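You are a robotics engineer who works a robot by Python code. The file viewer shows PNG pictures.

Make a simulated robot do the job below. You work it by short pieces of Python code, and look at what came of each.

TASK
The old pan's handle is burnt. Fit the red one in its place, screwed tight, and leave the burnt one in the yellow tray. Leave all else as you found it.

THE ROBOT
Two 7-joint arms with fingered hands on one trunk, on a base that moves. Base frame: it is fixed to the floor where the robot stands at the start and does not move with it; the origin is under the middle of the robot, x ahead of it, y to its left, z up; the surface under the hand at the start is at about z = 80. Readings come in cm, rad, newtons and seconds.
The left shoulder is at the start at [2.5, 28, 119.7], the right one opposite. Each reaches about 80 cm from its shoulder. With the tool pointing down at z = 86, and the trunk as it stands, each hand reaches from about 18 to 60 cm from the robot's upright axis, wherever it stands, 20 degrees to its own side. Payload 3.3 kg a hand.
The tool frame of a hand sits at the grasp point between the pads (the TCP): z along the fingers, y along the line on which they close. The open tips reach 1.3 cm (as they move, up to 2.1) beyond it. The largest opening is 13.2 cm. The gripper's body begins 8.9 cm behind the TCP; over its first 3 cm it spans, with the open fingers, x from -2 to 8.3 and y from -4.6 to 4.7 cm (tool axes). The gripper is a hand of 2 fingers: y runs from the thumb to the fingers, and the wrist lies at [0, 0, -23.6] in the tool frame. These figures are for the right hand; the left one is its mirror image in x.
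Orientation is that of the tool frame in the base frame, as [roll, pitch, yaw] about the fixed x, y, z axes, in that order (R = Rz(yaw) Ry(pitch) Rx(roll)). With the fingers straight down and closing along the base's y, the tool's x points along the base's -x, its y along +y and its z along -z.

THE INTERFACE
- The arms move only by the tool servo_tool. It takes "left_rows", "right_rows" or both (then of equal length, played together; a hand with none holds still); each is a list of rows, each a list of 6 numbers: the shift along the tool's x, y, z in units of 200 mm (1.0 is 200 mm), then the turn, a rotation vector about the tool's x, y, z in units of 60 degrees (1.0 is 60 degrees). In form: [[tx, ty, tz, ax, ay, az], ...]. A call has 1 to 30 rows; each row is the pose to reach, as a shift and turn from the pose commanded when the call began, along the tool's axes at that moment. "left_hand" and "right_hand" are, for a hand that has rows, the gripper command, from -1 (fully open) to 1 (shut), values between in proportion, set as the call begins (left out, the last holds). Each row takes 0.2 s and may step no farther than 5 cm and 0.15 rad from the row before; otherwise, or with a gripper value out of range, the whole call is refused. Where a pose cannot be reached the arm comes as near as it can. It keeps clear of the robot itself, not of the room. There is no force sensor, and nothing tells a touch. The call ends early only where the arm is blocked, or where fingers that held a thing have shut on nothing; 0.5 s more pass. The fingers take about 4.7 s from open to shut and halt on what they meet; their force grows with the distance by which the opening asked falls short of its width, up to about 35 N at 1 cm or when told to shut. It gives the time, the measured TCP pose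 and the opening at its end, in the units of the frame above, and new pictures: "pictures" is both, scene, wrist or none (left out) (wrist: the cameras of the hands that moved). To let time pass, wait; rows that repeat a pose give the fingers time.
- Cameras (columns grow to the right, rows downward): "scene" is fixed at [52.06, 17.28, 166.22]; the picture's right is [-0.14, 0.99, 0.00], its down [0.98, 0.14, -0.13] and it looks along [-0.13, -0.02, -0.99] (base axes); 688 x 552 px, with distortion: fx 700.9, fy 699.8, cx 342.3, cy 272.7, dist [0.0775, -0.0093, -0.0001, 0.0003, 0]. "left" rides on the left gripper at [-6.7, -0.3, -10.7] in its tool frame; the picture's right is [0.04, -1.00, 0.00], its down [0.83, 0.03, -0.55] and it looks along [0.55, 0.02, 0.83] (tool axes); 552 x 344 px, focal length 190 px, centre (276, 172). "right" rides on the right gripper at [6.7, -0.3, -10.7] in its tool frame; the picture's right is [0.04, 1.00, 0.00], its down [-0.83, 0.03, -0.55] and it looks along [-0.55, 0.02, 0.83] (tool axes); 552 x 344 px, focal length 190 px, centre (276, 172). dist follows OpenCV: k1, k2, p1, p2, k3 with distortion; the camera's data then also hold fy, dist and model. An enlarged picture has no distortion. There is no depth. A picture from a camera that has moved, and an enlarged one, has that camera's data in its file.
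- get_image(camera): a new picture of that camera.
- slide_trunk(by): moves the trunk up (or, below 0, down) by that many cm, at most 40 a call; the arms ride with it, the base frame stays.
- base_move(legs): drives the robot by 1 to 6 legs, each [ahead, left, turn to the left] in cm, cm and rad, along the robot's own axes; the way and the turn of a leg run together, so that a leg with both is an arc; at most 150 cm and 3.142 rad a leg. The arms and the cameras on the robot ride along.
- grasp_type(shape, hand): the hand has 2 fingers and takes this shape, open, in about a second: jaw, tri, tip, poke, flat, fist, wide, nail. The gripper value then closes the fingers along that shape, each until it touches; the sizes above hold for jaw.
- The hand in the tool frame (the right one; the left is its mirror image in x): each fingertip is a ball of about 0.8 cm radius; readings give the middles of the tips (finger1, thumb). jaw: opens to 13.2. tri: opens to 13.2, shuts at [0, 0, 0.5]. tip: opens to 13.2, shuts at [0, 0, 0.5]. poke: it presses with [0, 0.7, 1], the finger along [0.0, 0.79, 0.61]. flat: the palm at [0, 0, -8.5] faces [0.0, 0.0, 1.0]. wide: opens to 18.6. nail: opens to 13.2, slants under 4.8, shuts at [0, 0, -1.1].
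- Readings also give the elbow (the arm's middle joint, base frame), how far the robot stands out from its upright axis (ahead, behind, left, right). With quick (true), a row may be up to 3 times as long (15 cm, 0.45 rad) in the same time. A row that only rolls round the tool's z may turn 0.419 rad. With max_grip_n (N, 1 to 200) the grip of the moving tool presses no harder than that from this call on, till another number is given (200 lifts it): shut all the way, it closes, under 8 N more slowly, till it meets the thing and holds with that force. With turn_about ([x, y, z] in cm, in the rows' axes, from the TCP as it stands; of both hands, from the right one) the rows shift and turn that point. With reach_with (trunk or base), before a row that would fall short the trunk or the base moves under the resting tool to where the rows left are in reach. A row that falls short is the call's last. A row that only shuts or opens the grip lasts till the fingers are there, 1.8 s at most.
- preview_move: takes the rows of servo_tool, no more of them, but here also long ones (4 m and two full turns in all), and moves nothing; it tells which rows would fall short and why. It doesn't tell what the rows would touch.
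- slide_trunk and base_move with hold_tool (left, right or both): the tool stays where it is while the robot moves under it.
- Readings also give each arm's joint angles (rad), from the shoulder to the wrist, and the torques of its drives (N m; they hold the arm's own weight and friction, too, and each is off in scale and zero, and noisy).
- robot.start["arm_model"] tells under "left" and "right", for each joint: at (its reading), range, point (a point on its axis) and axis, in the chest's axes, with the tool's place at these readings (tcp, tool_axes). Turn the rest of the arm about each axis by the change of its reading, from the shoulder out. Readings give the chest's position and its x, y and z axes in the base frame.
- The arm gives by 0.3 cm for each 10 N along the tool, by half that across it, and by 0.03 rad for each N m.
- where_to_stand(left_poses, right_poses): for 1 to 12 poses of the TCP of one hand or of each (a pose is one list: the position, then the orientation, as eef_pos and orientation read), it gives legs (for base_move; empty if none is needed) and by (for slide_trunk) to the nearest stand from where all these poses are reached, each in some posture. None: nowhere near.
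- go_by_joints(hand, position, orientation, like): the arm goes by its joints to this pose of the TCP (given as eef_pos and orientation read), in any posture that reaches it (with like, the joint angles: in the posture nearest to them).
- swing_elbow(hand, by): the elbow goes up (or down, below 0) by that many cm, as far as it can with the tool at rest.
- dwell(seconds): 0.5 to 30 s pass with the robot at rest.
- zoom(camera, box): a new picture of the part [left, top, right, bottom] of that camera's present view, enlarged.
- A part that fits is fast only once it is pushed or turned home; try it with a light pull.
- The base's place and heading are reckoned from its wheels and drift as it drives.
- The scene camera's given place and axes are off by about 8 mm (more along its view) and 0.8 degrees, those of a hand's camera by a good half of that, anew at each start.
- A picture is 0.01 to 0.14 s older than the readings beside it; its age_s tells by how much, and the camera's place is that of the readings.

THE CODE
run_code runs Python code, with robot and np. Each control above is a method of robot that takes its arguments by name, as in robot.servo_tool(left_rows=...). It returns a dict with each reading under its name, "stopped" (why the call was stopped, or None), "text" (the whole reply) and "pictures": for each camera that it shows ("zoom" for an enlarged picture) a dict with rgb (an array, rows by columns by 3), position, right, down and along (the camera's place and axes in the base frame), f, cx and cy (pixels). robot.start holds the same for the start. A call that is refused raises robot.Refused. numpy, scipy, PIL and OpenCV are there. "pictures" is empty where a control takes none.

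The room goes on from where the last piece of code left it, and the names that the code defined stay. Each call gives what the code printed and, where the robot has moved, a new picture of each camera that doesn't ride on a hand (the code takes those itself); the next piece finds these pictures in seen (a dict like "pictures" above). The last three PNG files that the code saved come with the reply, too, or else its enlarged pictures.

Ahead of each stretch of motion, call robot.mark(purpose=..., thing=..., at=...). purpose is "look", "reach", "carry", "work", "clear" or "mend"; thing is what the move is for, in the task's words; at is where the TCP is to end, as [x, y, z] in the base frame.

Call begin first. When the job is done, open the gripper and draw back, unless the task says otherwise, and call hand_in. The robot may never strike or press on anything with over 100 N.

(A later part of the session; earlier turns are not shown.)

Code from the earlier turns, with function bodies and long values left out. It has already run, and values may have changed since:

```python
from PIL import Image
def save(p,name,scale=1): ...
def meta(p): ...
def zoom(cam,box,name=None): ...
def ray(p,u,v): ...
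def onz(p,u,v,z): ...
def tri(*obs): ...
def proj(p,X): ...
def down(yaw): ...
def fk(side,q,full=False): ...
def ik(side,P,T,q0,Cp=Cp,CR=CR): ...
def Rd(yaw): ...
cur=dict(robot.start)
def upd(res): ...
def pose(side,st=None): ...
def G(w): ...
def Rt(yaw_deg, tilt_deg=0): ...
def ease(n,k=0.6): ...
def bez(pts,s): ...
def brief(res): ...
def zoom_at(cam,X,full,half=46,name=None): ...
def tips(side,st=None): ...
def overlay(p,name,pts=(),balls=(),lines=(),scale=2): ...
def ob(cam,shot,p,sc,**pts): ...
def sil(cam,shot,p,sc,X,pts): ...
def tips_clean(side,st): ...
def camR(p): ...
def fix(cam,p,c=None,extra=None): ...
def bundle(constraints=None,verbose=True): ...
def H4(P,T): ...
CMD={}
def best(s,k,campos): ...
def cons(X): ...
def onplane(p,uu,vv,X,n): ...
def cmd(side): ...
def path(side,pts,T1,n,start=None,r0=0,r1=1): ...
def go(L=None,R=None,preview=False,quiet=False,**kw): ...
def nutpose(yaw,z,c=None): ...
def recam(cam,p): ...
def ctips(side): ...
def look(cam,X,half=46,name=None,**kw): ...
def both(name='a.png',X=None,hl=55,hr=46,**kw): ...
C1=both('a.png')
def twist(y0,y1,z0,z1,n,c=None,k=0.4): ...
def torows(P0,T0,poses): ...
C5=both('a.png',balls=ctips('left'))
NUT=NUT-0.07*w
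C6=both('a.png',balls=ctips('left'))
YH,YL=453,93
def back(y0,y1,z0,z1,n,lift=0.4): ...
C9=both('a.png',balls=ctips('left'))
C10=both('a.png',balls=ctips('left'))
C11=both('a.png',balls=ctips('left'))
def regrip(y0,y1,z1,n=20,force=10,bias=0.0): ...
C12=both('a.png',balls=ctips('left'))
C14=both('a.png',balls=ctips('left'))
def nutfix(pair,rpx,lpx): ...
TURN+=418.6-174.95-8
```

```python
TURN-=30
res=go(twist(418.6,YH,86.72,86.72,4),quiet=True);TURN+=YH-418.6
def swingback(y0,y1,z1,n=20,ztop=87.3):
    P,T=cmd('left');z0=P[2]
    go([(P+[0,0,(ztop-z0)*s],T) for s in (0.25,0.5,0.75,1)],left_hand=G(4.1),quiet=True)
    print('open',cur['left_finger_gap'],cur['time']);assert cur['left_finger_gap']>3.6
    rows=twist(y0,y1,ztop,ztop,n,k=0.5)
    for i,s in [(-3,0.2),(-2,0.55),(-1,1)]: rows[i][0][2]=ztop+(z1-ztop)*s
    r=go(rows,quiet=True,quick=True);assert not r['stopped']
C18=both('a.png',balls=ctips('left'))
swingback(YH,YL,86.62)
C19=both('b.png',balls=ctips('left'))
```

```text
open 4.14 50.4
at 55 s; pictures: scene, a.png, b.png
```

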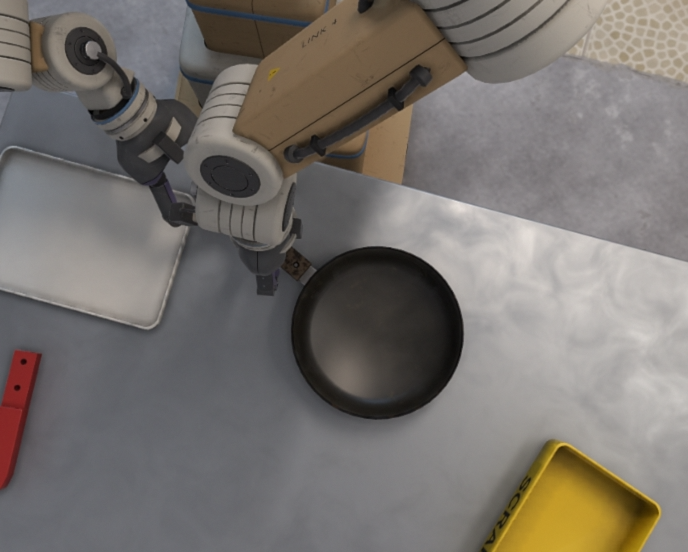

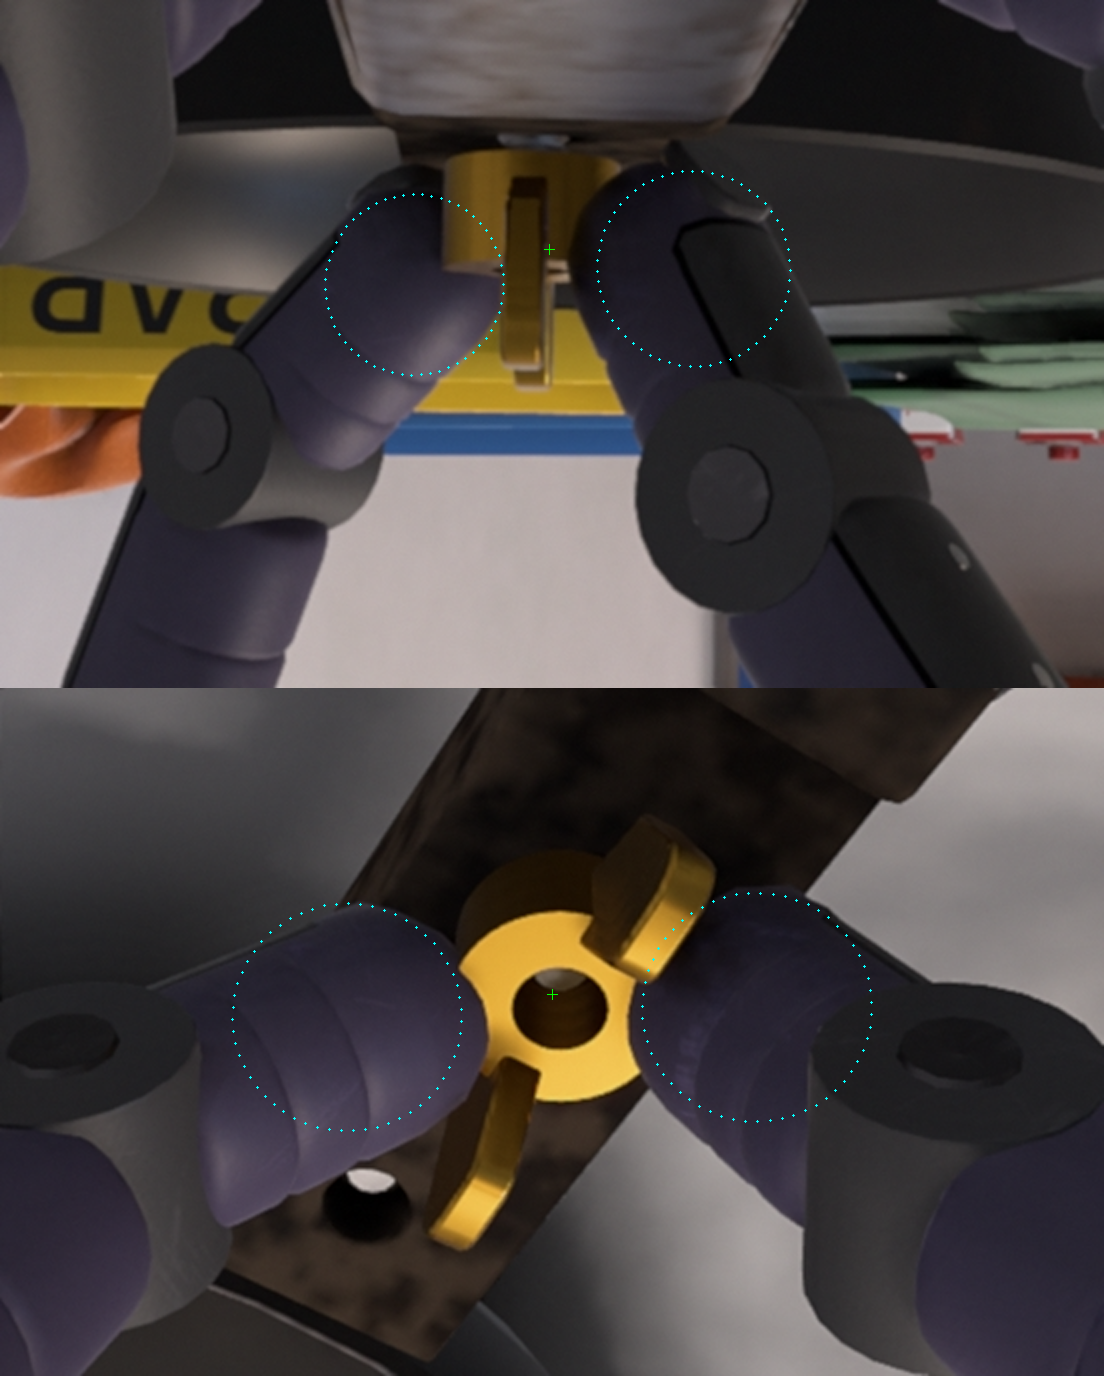

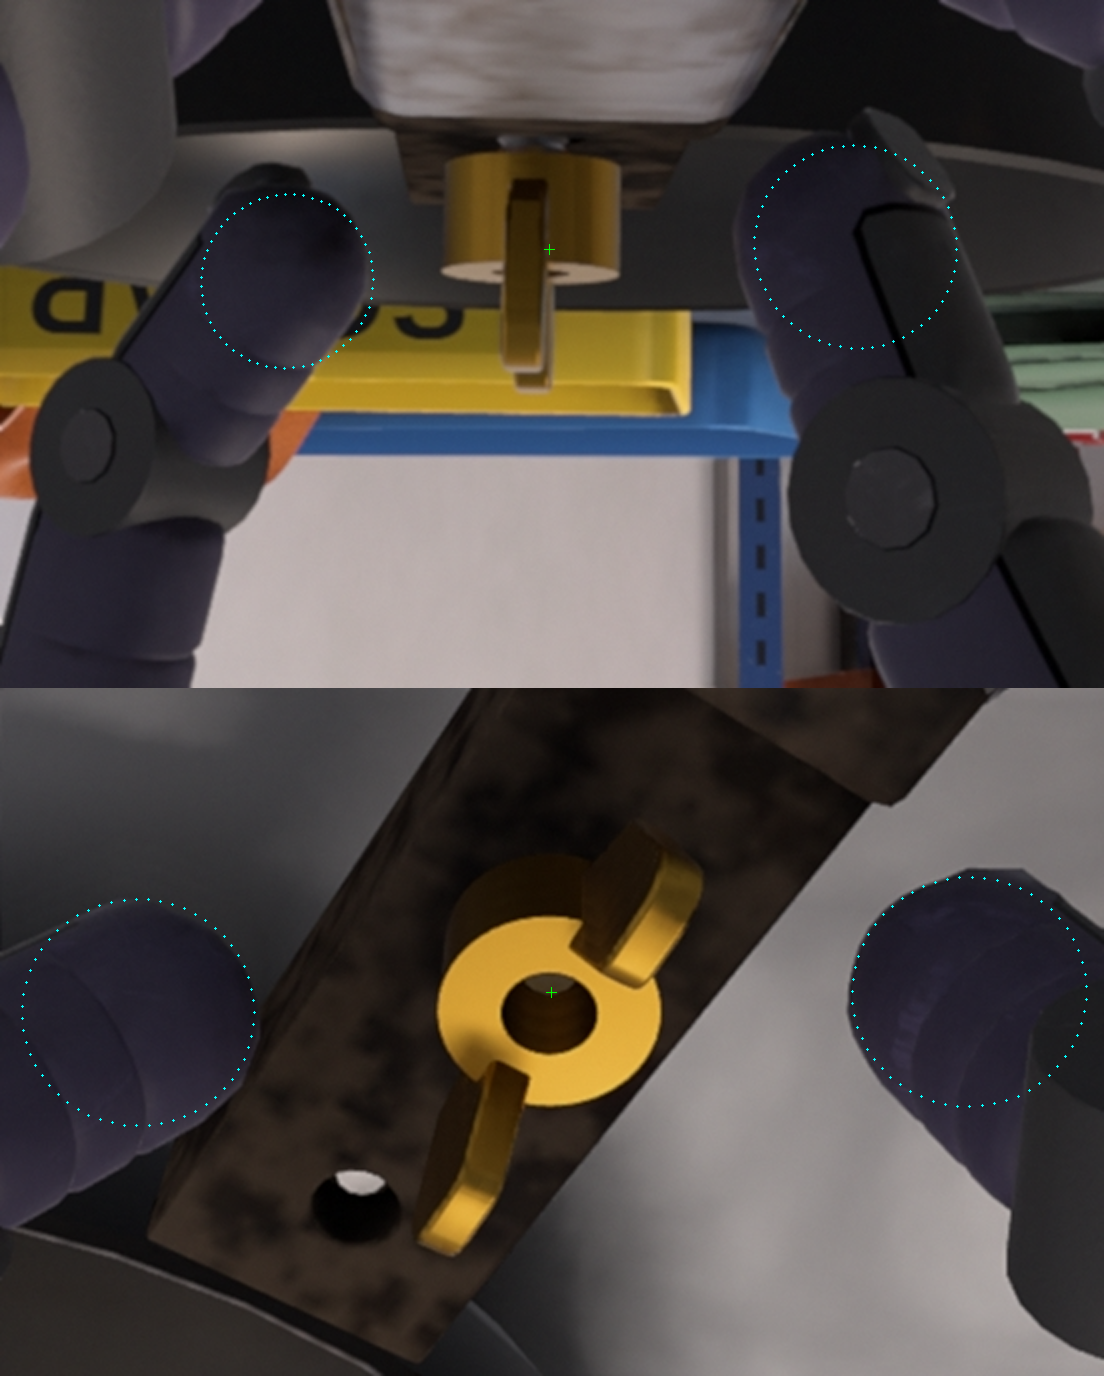

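```python
nutfix(C19,(531,272),(549,1012))
res=go([nutpose(YL,86.66)],left_hand=1,max_grip_n=8,quiet=True);print(cur['left_finger_gap'])
res=go(twist(YL,238.6,86.68,86.76,10,k=0.5));TURN+=238.6-YL
C20=both('a.png',balls=ctips('left'));print(TURN/360)
```

```text
tri [40.465  8.585 86.211] [0.08, 0.08] left ray [40.404  8.64  86.211] rel cmd [-0.027  0.022 -0.409]
1.04
t 59.3 stopped None
left [40.31, 8.31, 86.83] [-179.9   -0.4 -121.1] gap 1.09 
  q [1.735, 0.033, -1.894, 1.422, -1.267, 0.185, -0.719] 
  tau [13.76, 1.72, 4.26, -1.78, -0.87, -0.52, 0.08] elbow [31.61, 26.3, 122.81]
right [36.39, 1.93, 84.91] [ 180.    40.  -121.5] gap 2.49 
  q [1.471, 0.298, -1.922, 2.0, -0.586, -0.625, 0.353] 
  tau [17.1, 0.22, 3.24, 1.61, 0.44, 0.05, 0.05] elbow [30.96, -33.93, 115.07]
 off left [-0.047 -0.326  0.07 ] [-0.007  0.001  0.005]
 off right [0.109 0.035 0.1  ] [ 0.001 -0.002 -0.003]
3.416805555555556
at 59 s; pictures: scene, a.png
```

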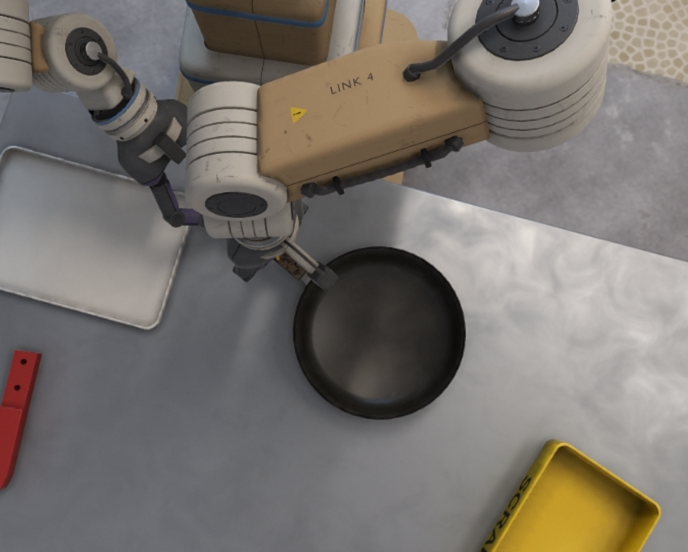

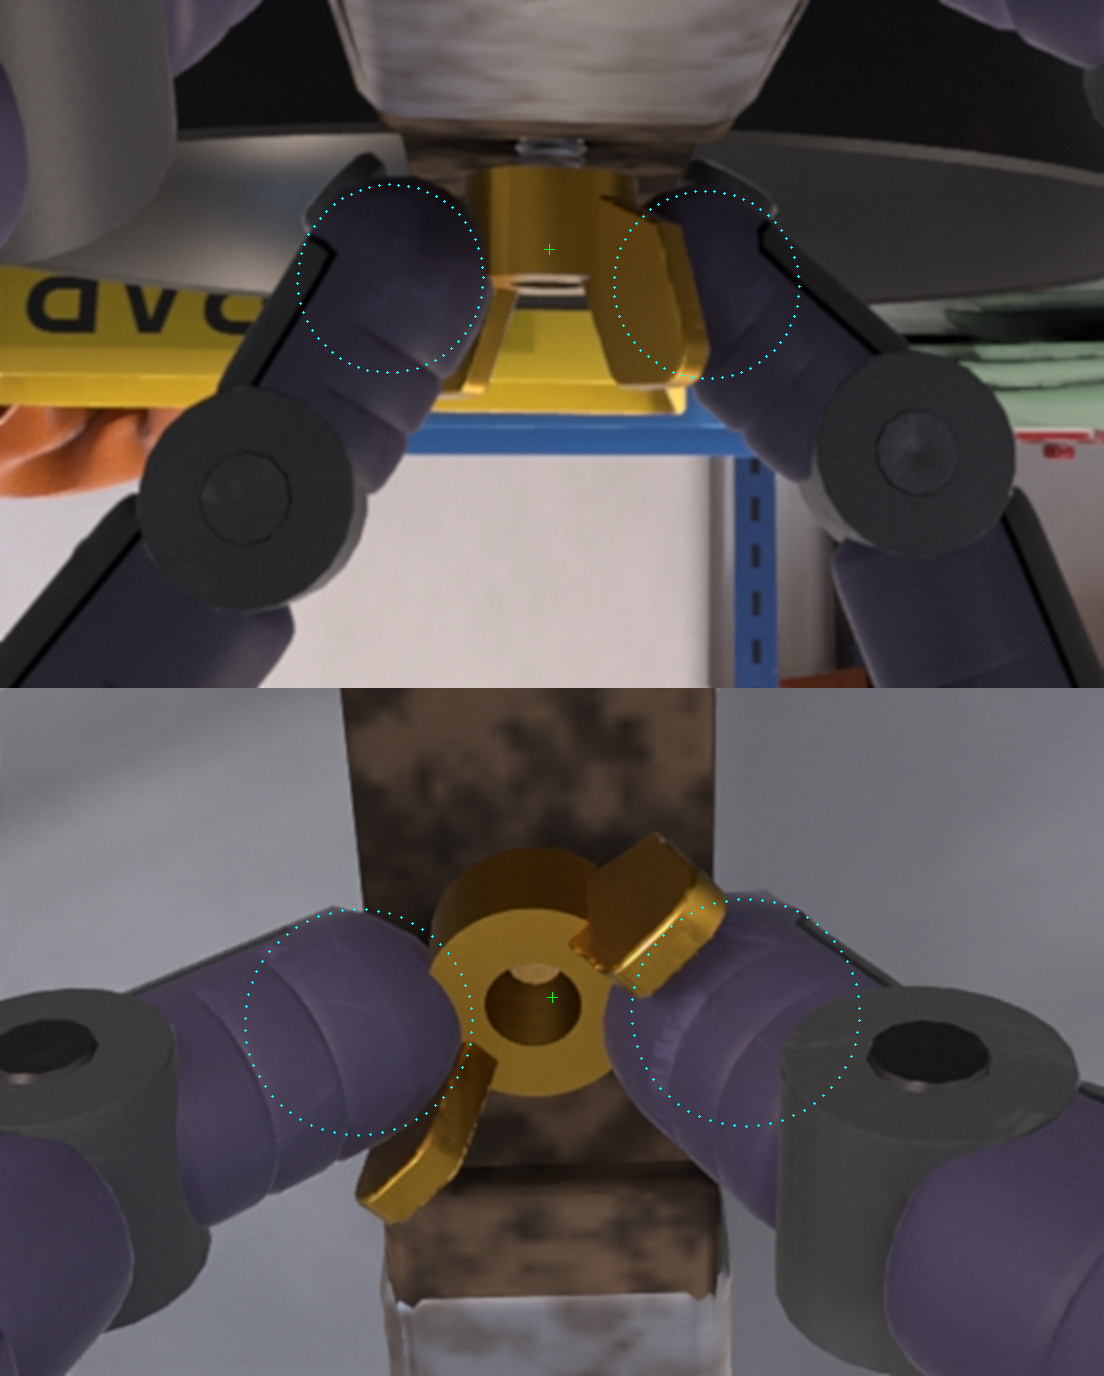

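```python
NUT=NUT+[0.02,-0.06,0]
res=go(twist(238.6,YH,86.76,86.84,14,k=0.5));TURN+=YH-238.6-15
C21=both('a.png',balls=ctips('left'));print(TURN/360)
```

```text
t 62.6 stopped None
left [40.41, 8.43, 86.91] [-179.9    0.1   93.3] gap 0.98 
  q [1.717, 0.035, -1.857, 1.407, -1.311, 0.162, 3.005] 
  tau [13.68, 0.17, 6.12, -1.09, 0.9, -0.27, 0.05] elbow [31.99, 26.17, 122.38]
right [36.38, 1.9, 84.89] [-179.9   40.  -121.7] gap 2.49 
  q [1.473, 0.302, -1.92, 2.005, -0.592, -0.628, 0.36] 
  tau [16.36, -2.87, 4.74, 2.31, 1.41, 0.44, -0.04] elbow [30.96, -33.93, 115.07]
 off left [-0.041 -0.127  0.07 ] [-0.001  0.003  0.006]
 off right [0.099 0.005 0.08 ] [ 0.    -0.003 -0.007]
3.970694444444445
at 63 s; pictures: scene, a.png
```

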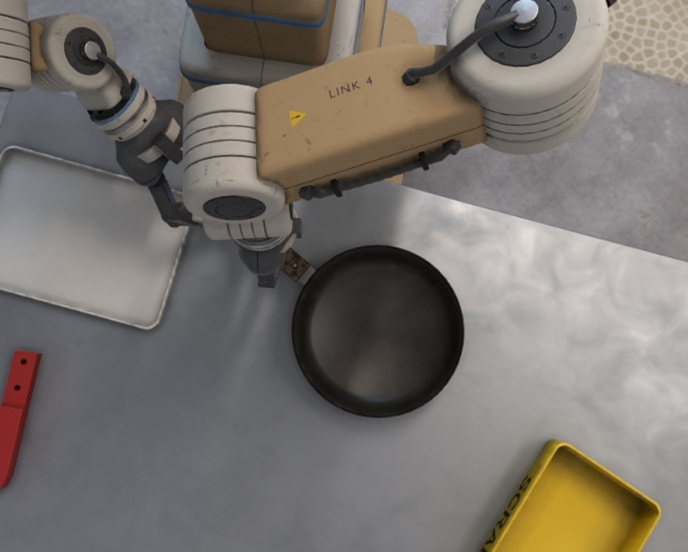

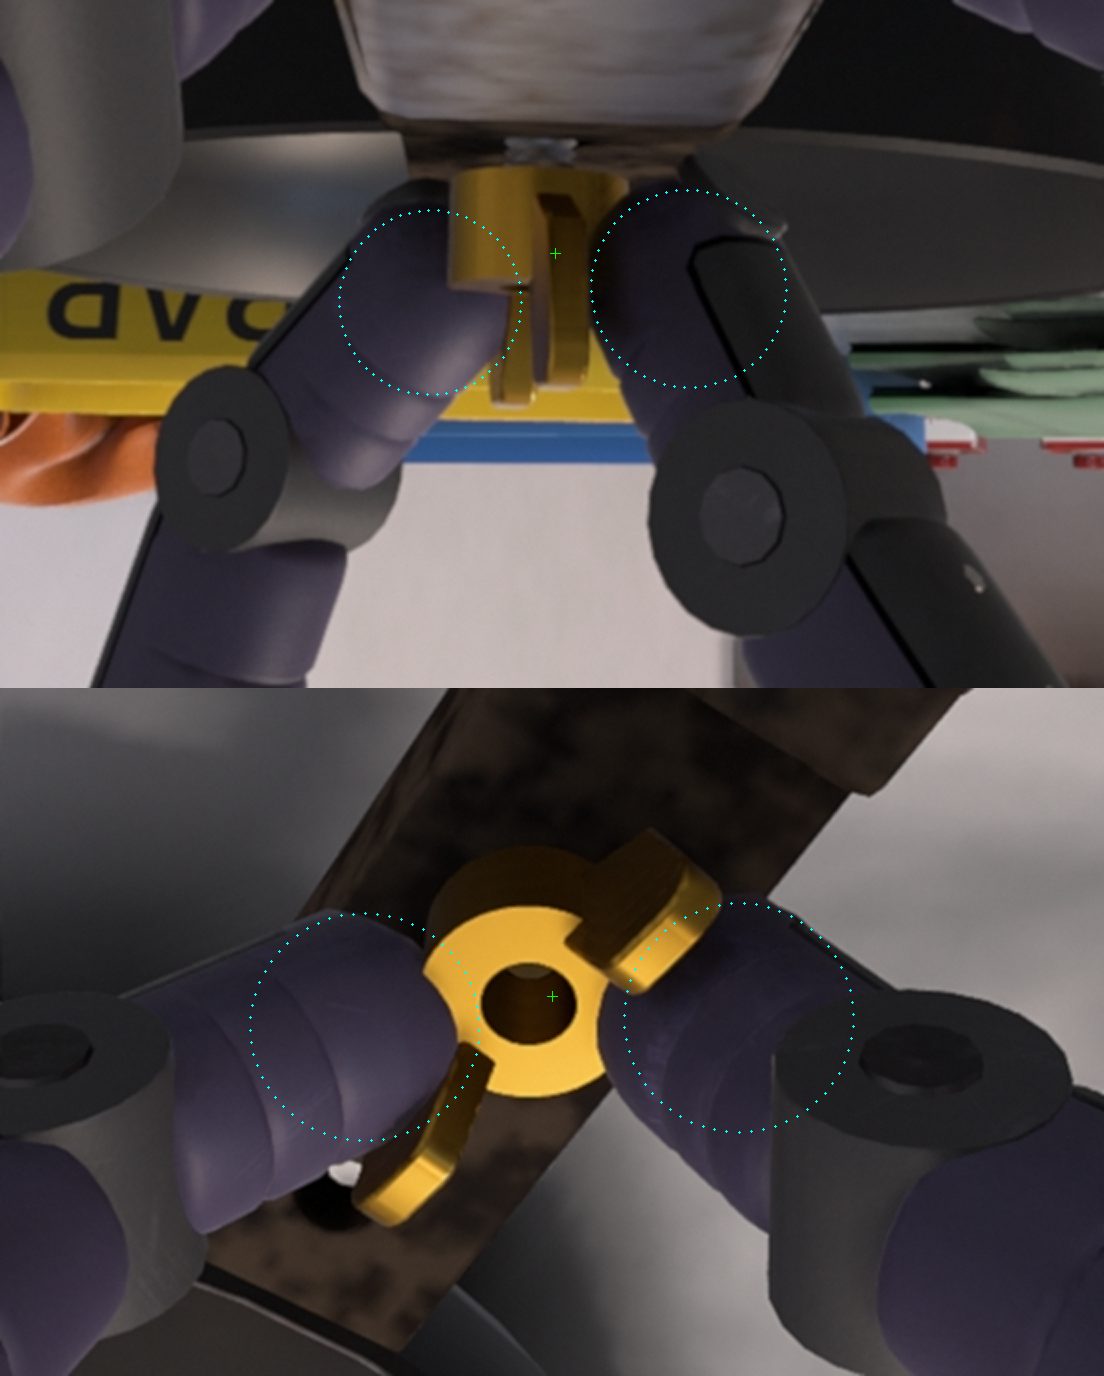

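```python
print(cur['left_fingertips'])
swingback(YH,YL,86.62)
C22=both('a.png',balls=ctips('left'))
```

```text
[[-0.01, 1.38, 0.46], [-0.03, -1.17, 0.47]]
open 4.01 63.6
at 68 s; pictures: scene, a.png
```

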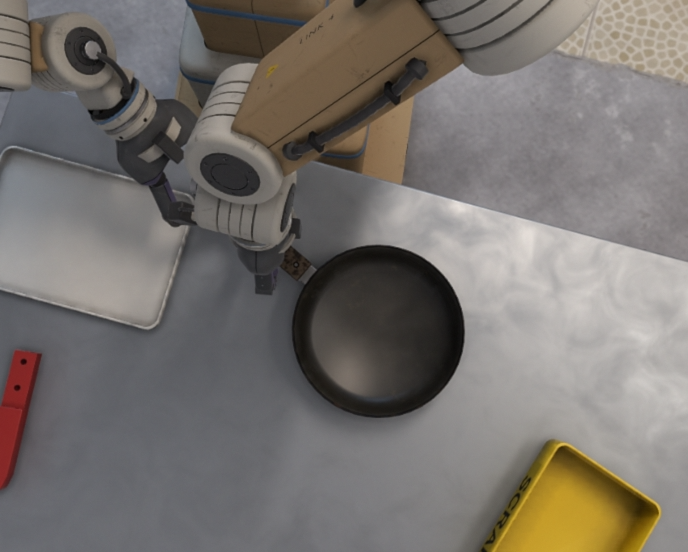

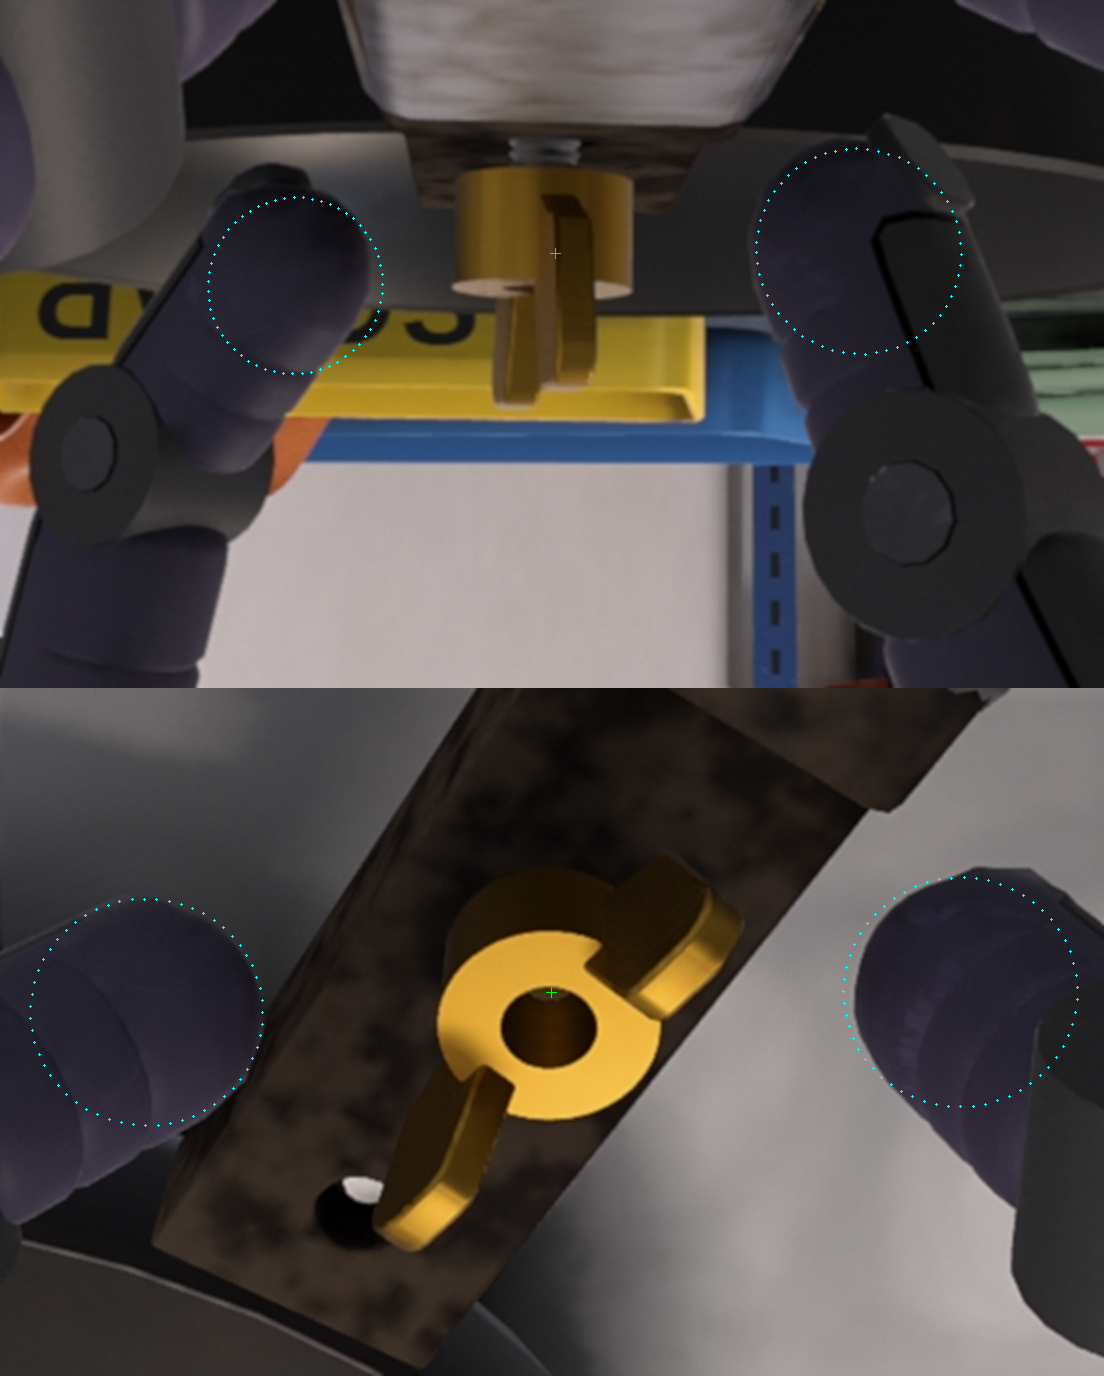

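```python
nutfix(C22,(543,289),(549,1026))
res=go([nutpose(YL,86.64)],left_hand=1,max_grip_n=8);print(cur['left_fingertips'])
C23=both('a.png',balls=ctips('left'))
```

```text
tri [40.473  8.587 86.307] [0.06, 0.06] left ray [40.422  8.634 86.307] rel cmd [-0.029  0.077 -0.313]
t 69.8 stopped None
left [40.36, 8.24, 86.58] [-179.7    0.2   92.9] gap 1.19 
  q [2.012, -0.124, -2.391, 1.534, -0.702, 0.442, -2.979] 
  tau [12.58, 1.71, 2.83, -2.27, -0.11, -0.03, 0.03] elbow [29.8, 22.27, 129.41]
right [36.16, 1.96, 84.94] [ 180.    40.  -121.6] gap 2.49 
  q [1.47, 0.3, -1.922, 2.002, -0.588, -0.627, 0.353] 
  tau [17.53, -1.2, 4.19, 1.57, 1.0, 0.01, -0.04] elbow [30.96, -33.93, 115.07]
 off left [-0.091 -0.317 -0.06 ] [-0.003  0.004 -0.001]
 off right [-0.121  0.065  0.13 ] [ 0.    -0.001 -0.004]
[[0.04, 1.26, 0.53], [-0.01, -1.39, 0.38]]
at 70 s; pictures: scene, a.png
```

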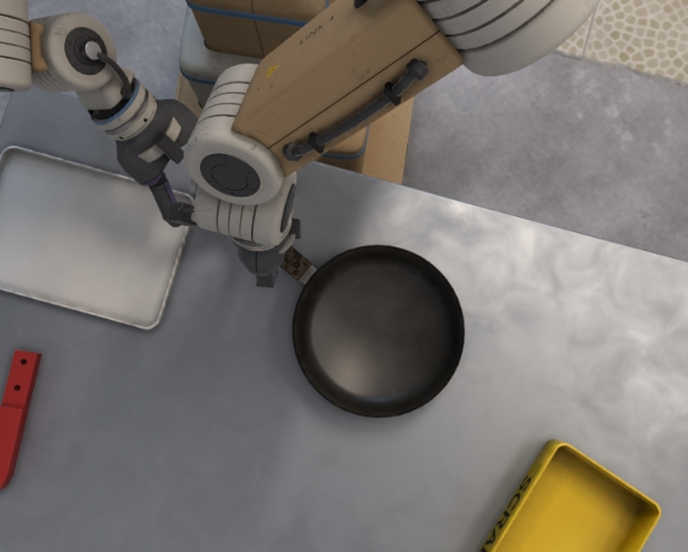

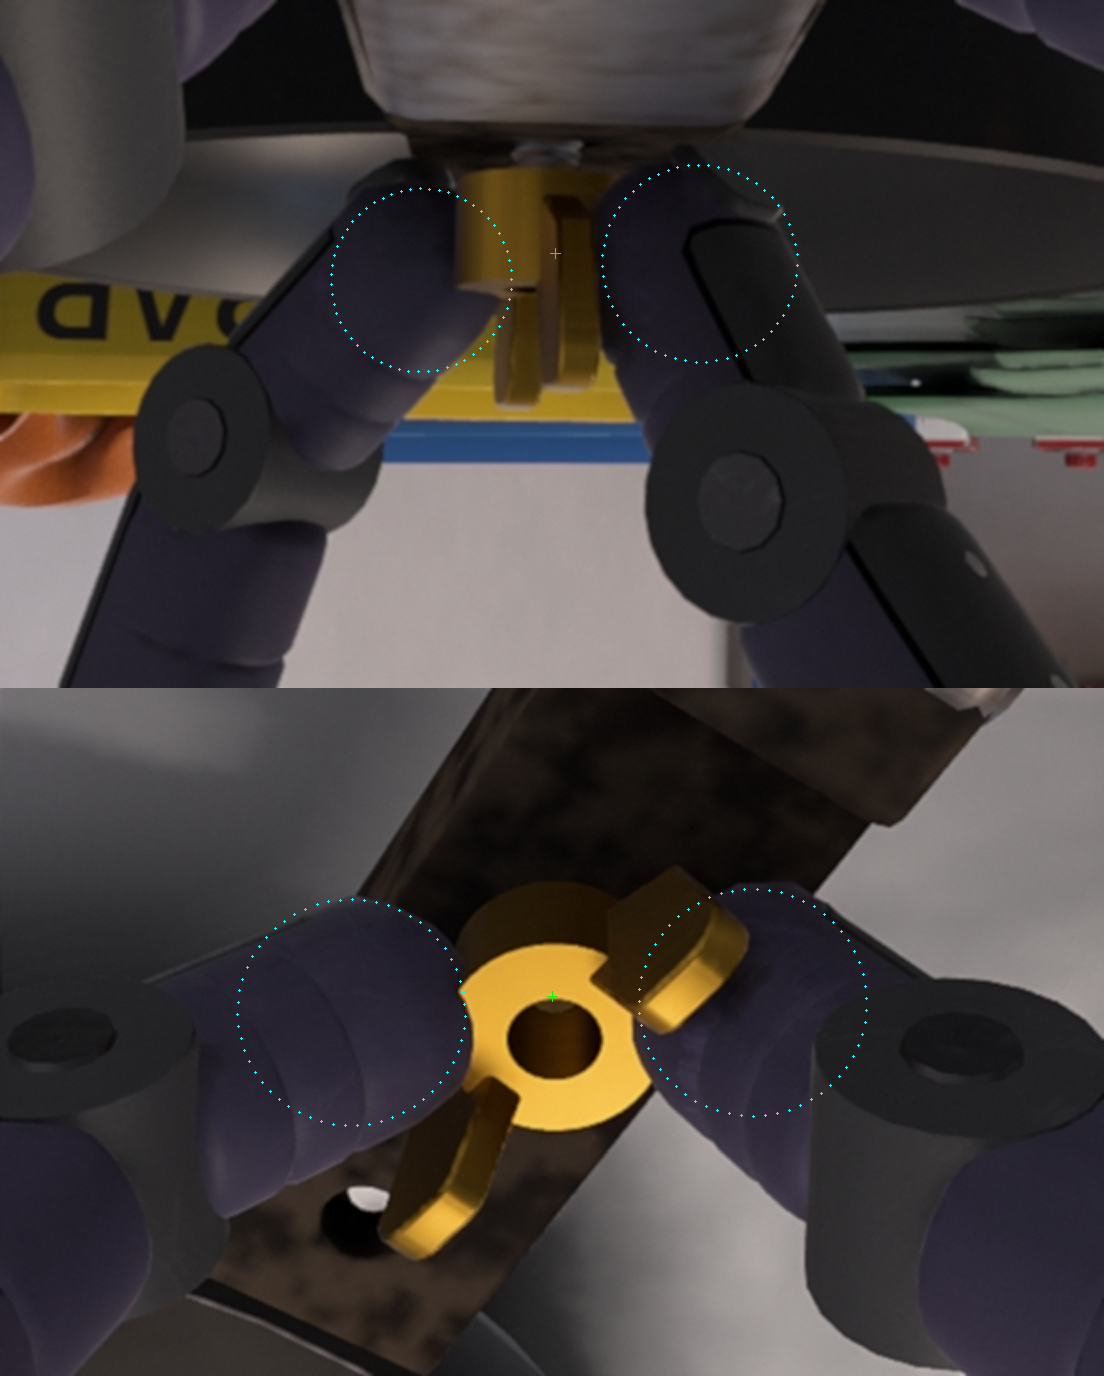

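```python
res=go(twist(YL,238.6,86.68,86.76,10,k=0.5));TURN+=238.6-YL
C24=both('a.png',balls=ctips('left'));print(TURN/360)
```

```text
t 72.2 stopped None
left [40.44, 8.39, 86.79] [ 179.9   -0.2 -121.2] gap 1.18 
  q [1.752, 0.023, -1.923, 1.426, -1.244, 0.204, -0.709] 
  tau [12.62, 0.43, 5.27, -0.72, 0.25, -0.02, 0.03] elbow [31.6, 25.71, 123.28]
right [36.16, 1.98, 84.94] [ 180.    40.  -121.6] gap 2.49 
  q [1.47, 0.3, -1.922, 2.002, -0.588, -0.627, 0.353] 
  tau [17.44, -1.1, 4.02, 1.5, 1.02, -0.06, -0.03] elbow [30.96, -33.93, 115.07]
 off left [ 0.063 -0.186  0.03 ] [-0.002  0.003  0.003]
 off right [-0.121  0.085  0.13 ] [ 0.    -0.001 -0.004]
4.375138888888889
at 72 s; pictures: scene, a.png
```

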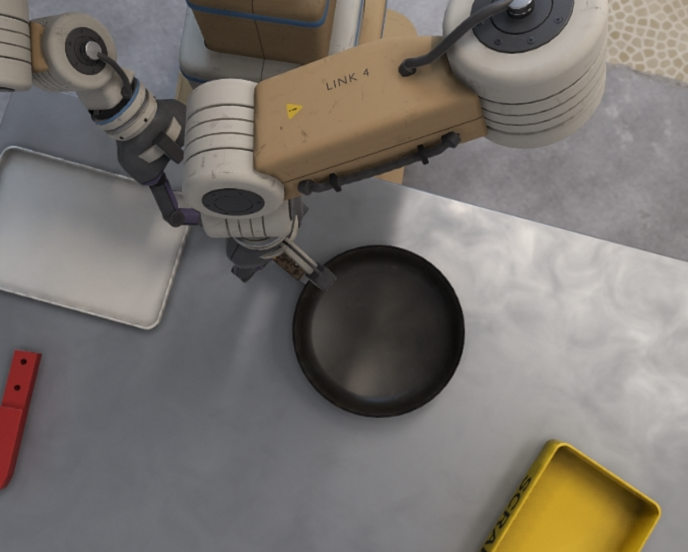

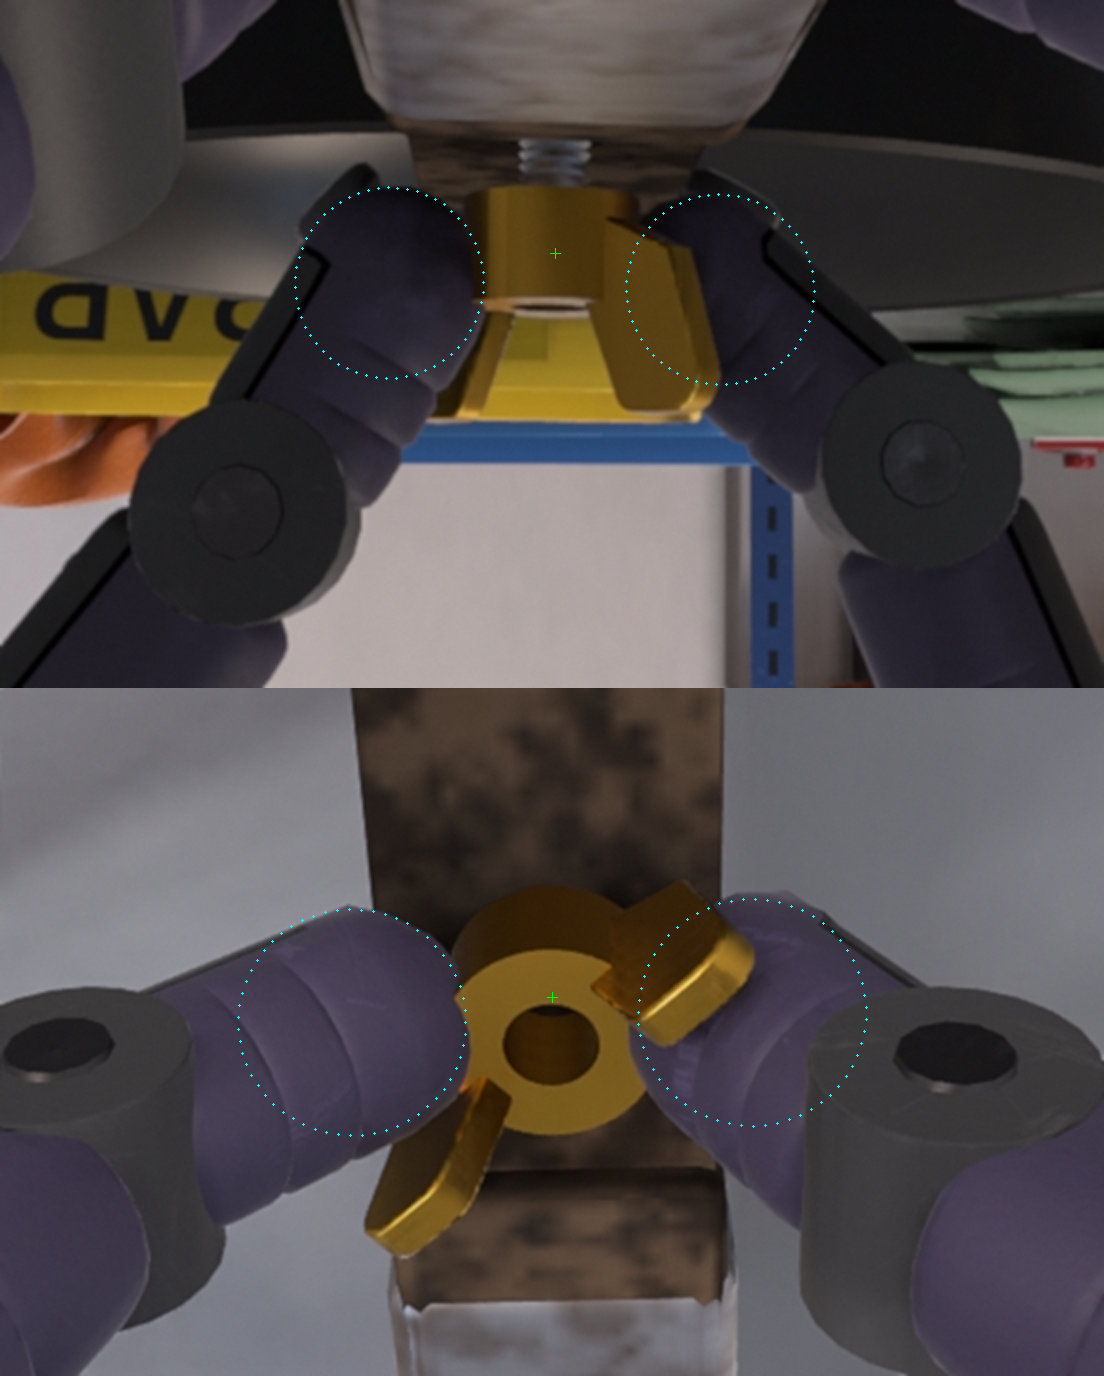

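```python
res=go(twist(238.6,258.6,86.76,87.3,4,k=0.5))
C25=both('a.png',balls=ctips('left'))
```

```text
t 73.4 stopped None
left [40.24, 8.31, 87.22] [ 179.9   -0.2 -101.4] gap 1.18 
  q [1.772, 0.023, -1.93, 1.436, -1.237, 0.222, -0.349] 
  tau [12.59, 0.24, 4.68, -1.5, -0.11, -0.12, 0.06] elbow [31.54, 25.93, 123.87]
right [36.16, 1.97, 84.95] [ 180.    40.  -121.6] gap 2.49 
  q [1.471, 0.3, -1.92, 2.004, -0.59, -0.627, 0.354] 
  tau [17.17, -0.98, 4.13, 1.46, 0.97, -0.12, -0.02] elbow [30.96, -33.93, 115.07]
 off left [-0.132 -0.253 -0.08 ] [-0.002  0.003  0.001]
 off right [-0.121  0.075  0.14 ] [ 0.    -0.001 -0.004]
at 73 s; pictures: scene, a.png
```

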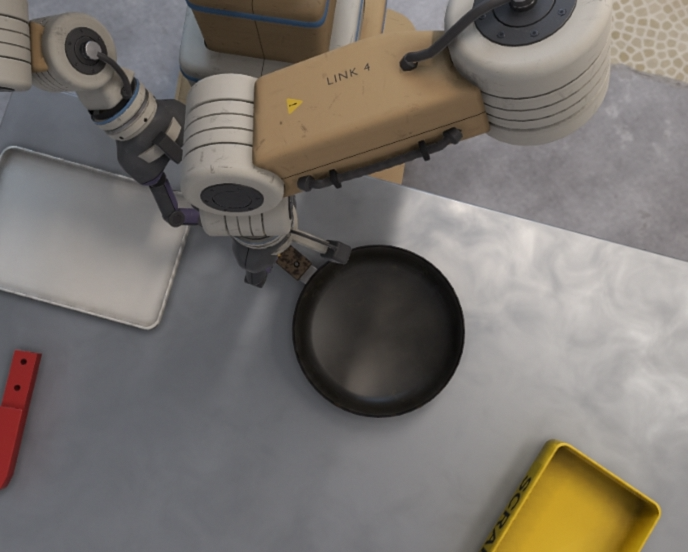

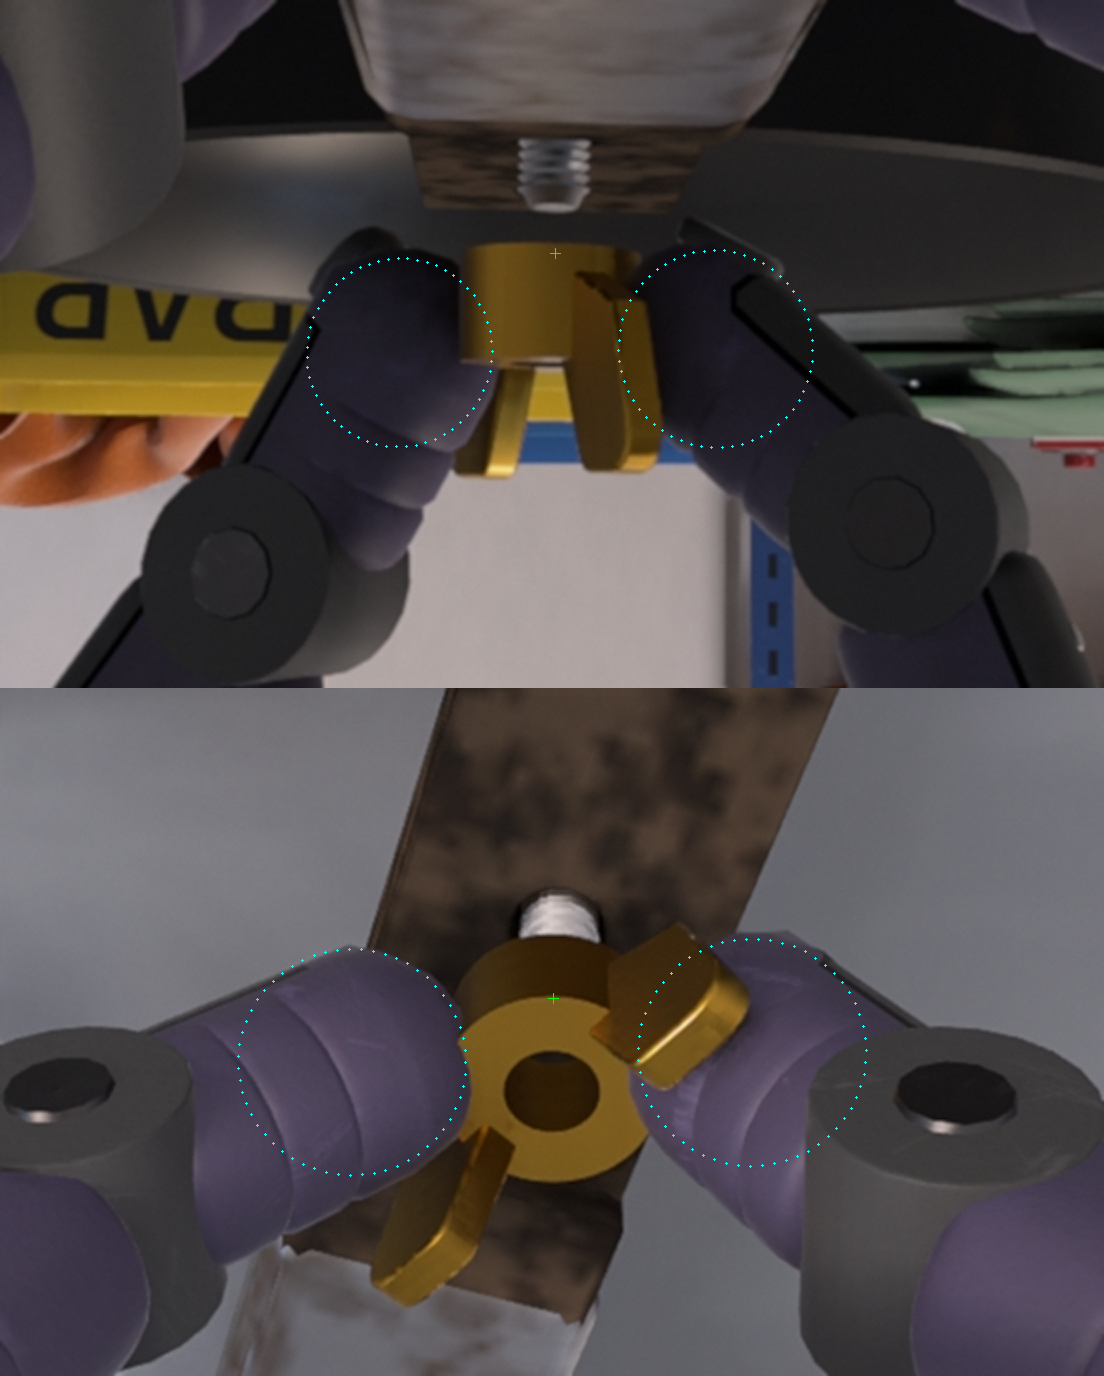

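```python
NBOX=[221,135,331,204]
def nutview(name=None):
    p=zoom('left',NBOX);p=fix('left',recam('left',p));p['im']=overlay(p,name);p['cmd']=cmd('left');return p
NV0=nutview()
robot.mark(purpose='carry',thing='wing nut',at=[37,37,92])
P,T=cmd('left')
pL=path('left',[P+[0,0,7],[39,20,95],[37,37,92]],Rt(340,-18),16,r0=0.1)
P,T=cmd('right')
pR=[(P+[0,0,1.1*np.clip((i-7)/8,0,1)],T) for i in range(16)]
go(pL,pR,preview=True)
res=go(pL,pR)
NV1=nutview()
Image.fromarray(np.vstack([NV0['im'],NV1['im']])).save('a.png')
D1l=robot.get_image(camera='left')['pictures']['left'];D1r=robot.get_image(camera='right')['pictures']['right']
save({'rgb':np.vstack([D1r['rgb'],D1l['rgb']])},'w.png',2)
D1s=zoom('scene',[245,215,335,295],'b.png')
```

```text
every row is in reach
left fingertips at the last pose, as now bent (base frame): [[36.7, 35.5, 91.5], [37.6, 37.9, 91.6]]
right fingertips at the last pose, as now bent (base frame): [[34.9, 3.1, 85.8], [38.1, 1.1, 85.8]]
t 77.6 stopped None
left [37.0, 36.83, 91.76] [180.  -17.7 -20.4] gap 1.18 
  q [1.958, 1.222, -1.941, 2.19, -1.22, -0.094, 0.592] 
  tau [7.24, -3.3, 5.33, -0.29, 0.42, -0.18, 0.04] elbow [14.22, 54.61, 123.27]
right [36.3, 1.95, 86.09] [ 179.9   39.8 -121.5] gap 2.49 
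  q [1.497, 0.309, -1.902, 2.026, -0.623, -0.614, 0.389] 
  tau [17.05, -1.24, 3.88, 1.15, 0.85, -0.06, -0.01] elbow [30.96, -34.37, 115.81]
 off left [ 0.   -0.17 -0.24] [ 0.001  0.005 -0.007]
 off right [0.019 0.055 0.18 ] [-0.002  0.001 -0.002]
at 78 s; pictures: scene, a.png, w.png, b.png
```

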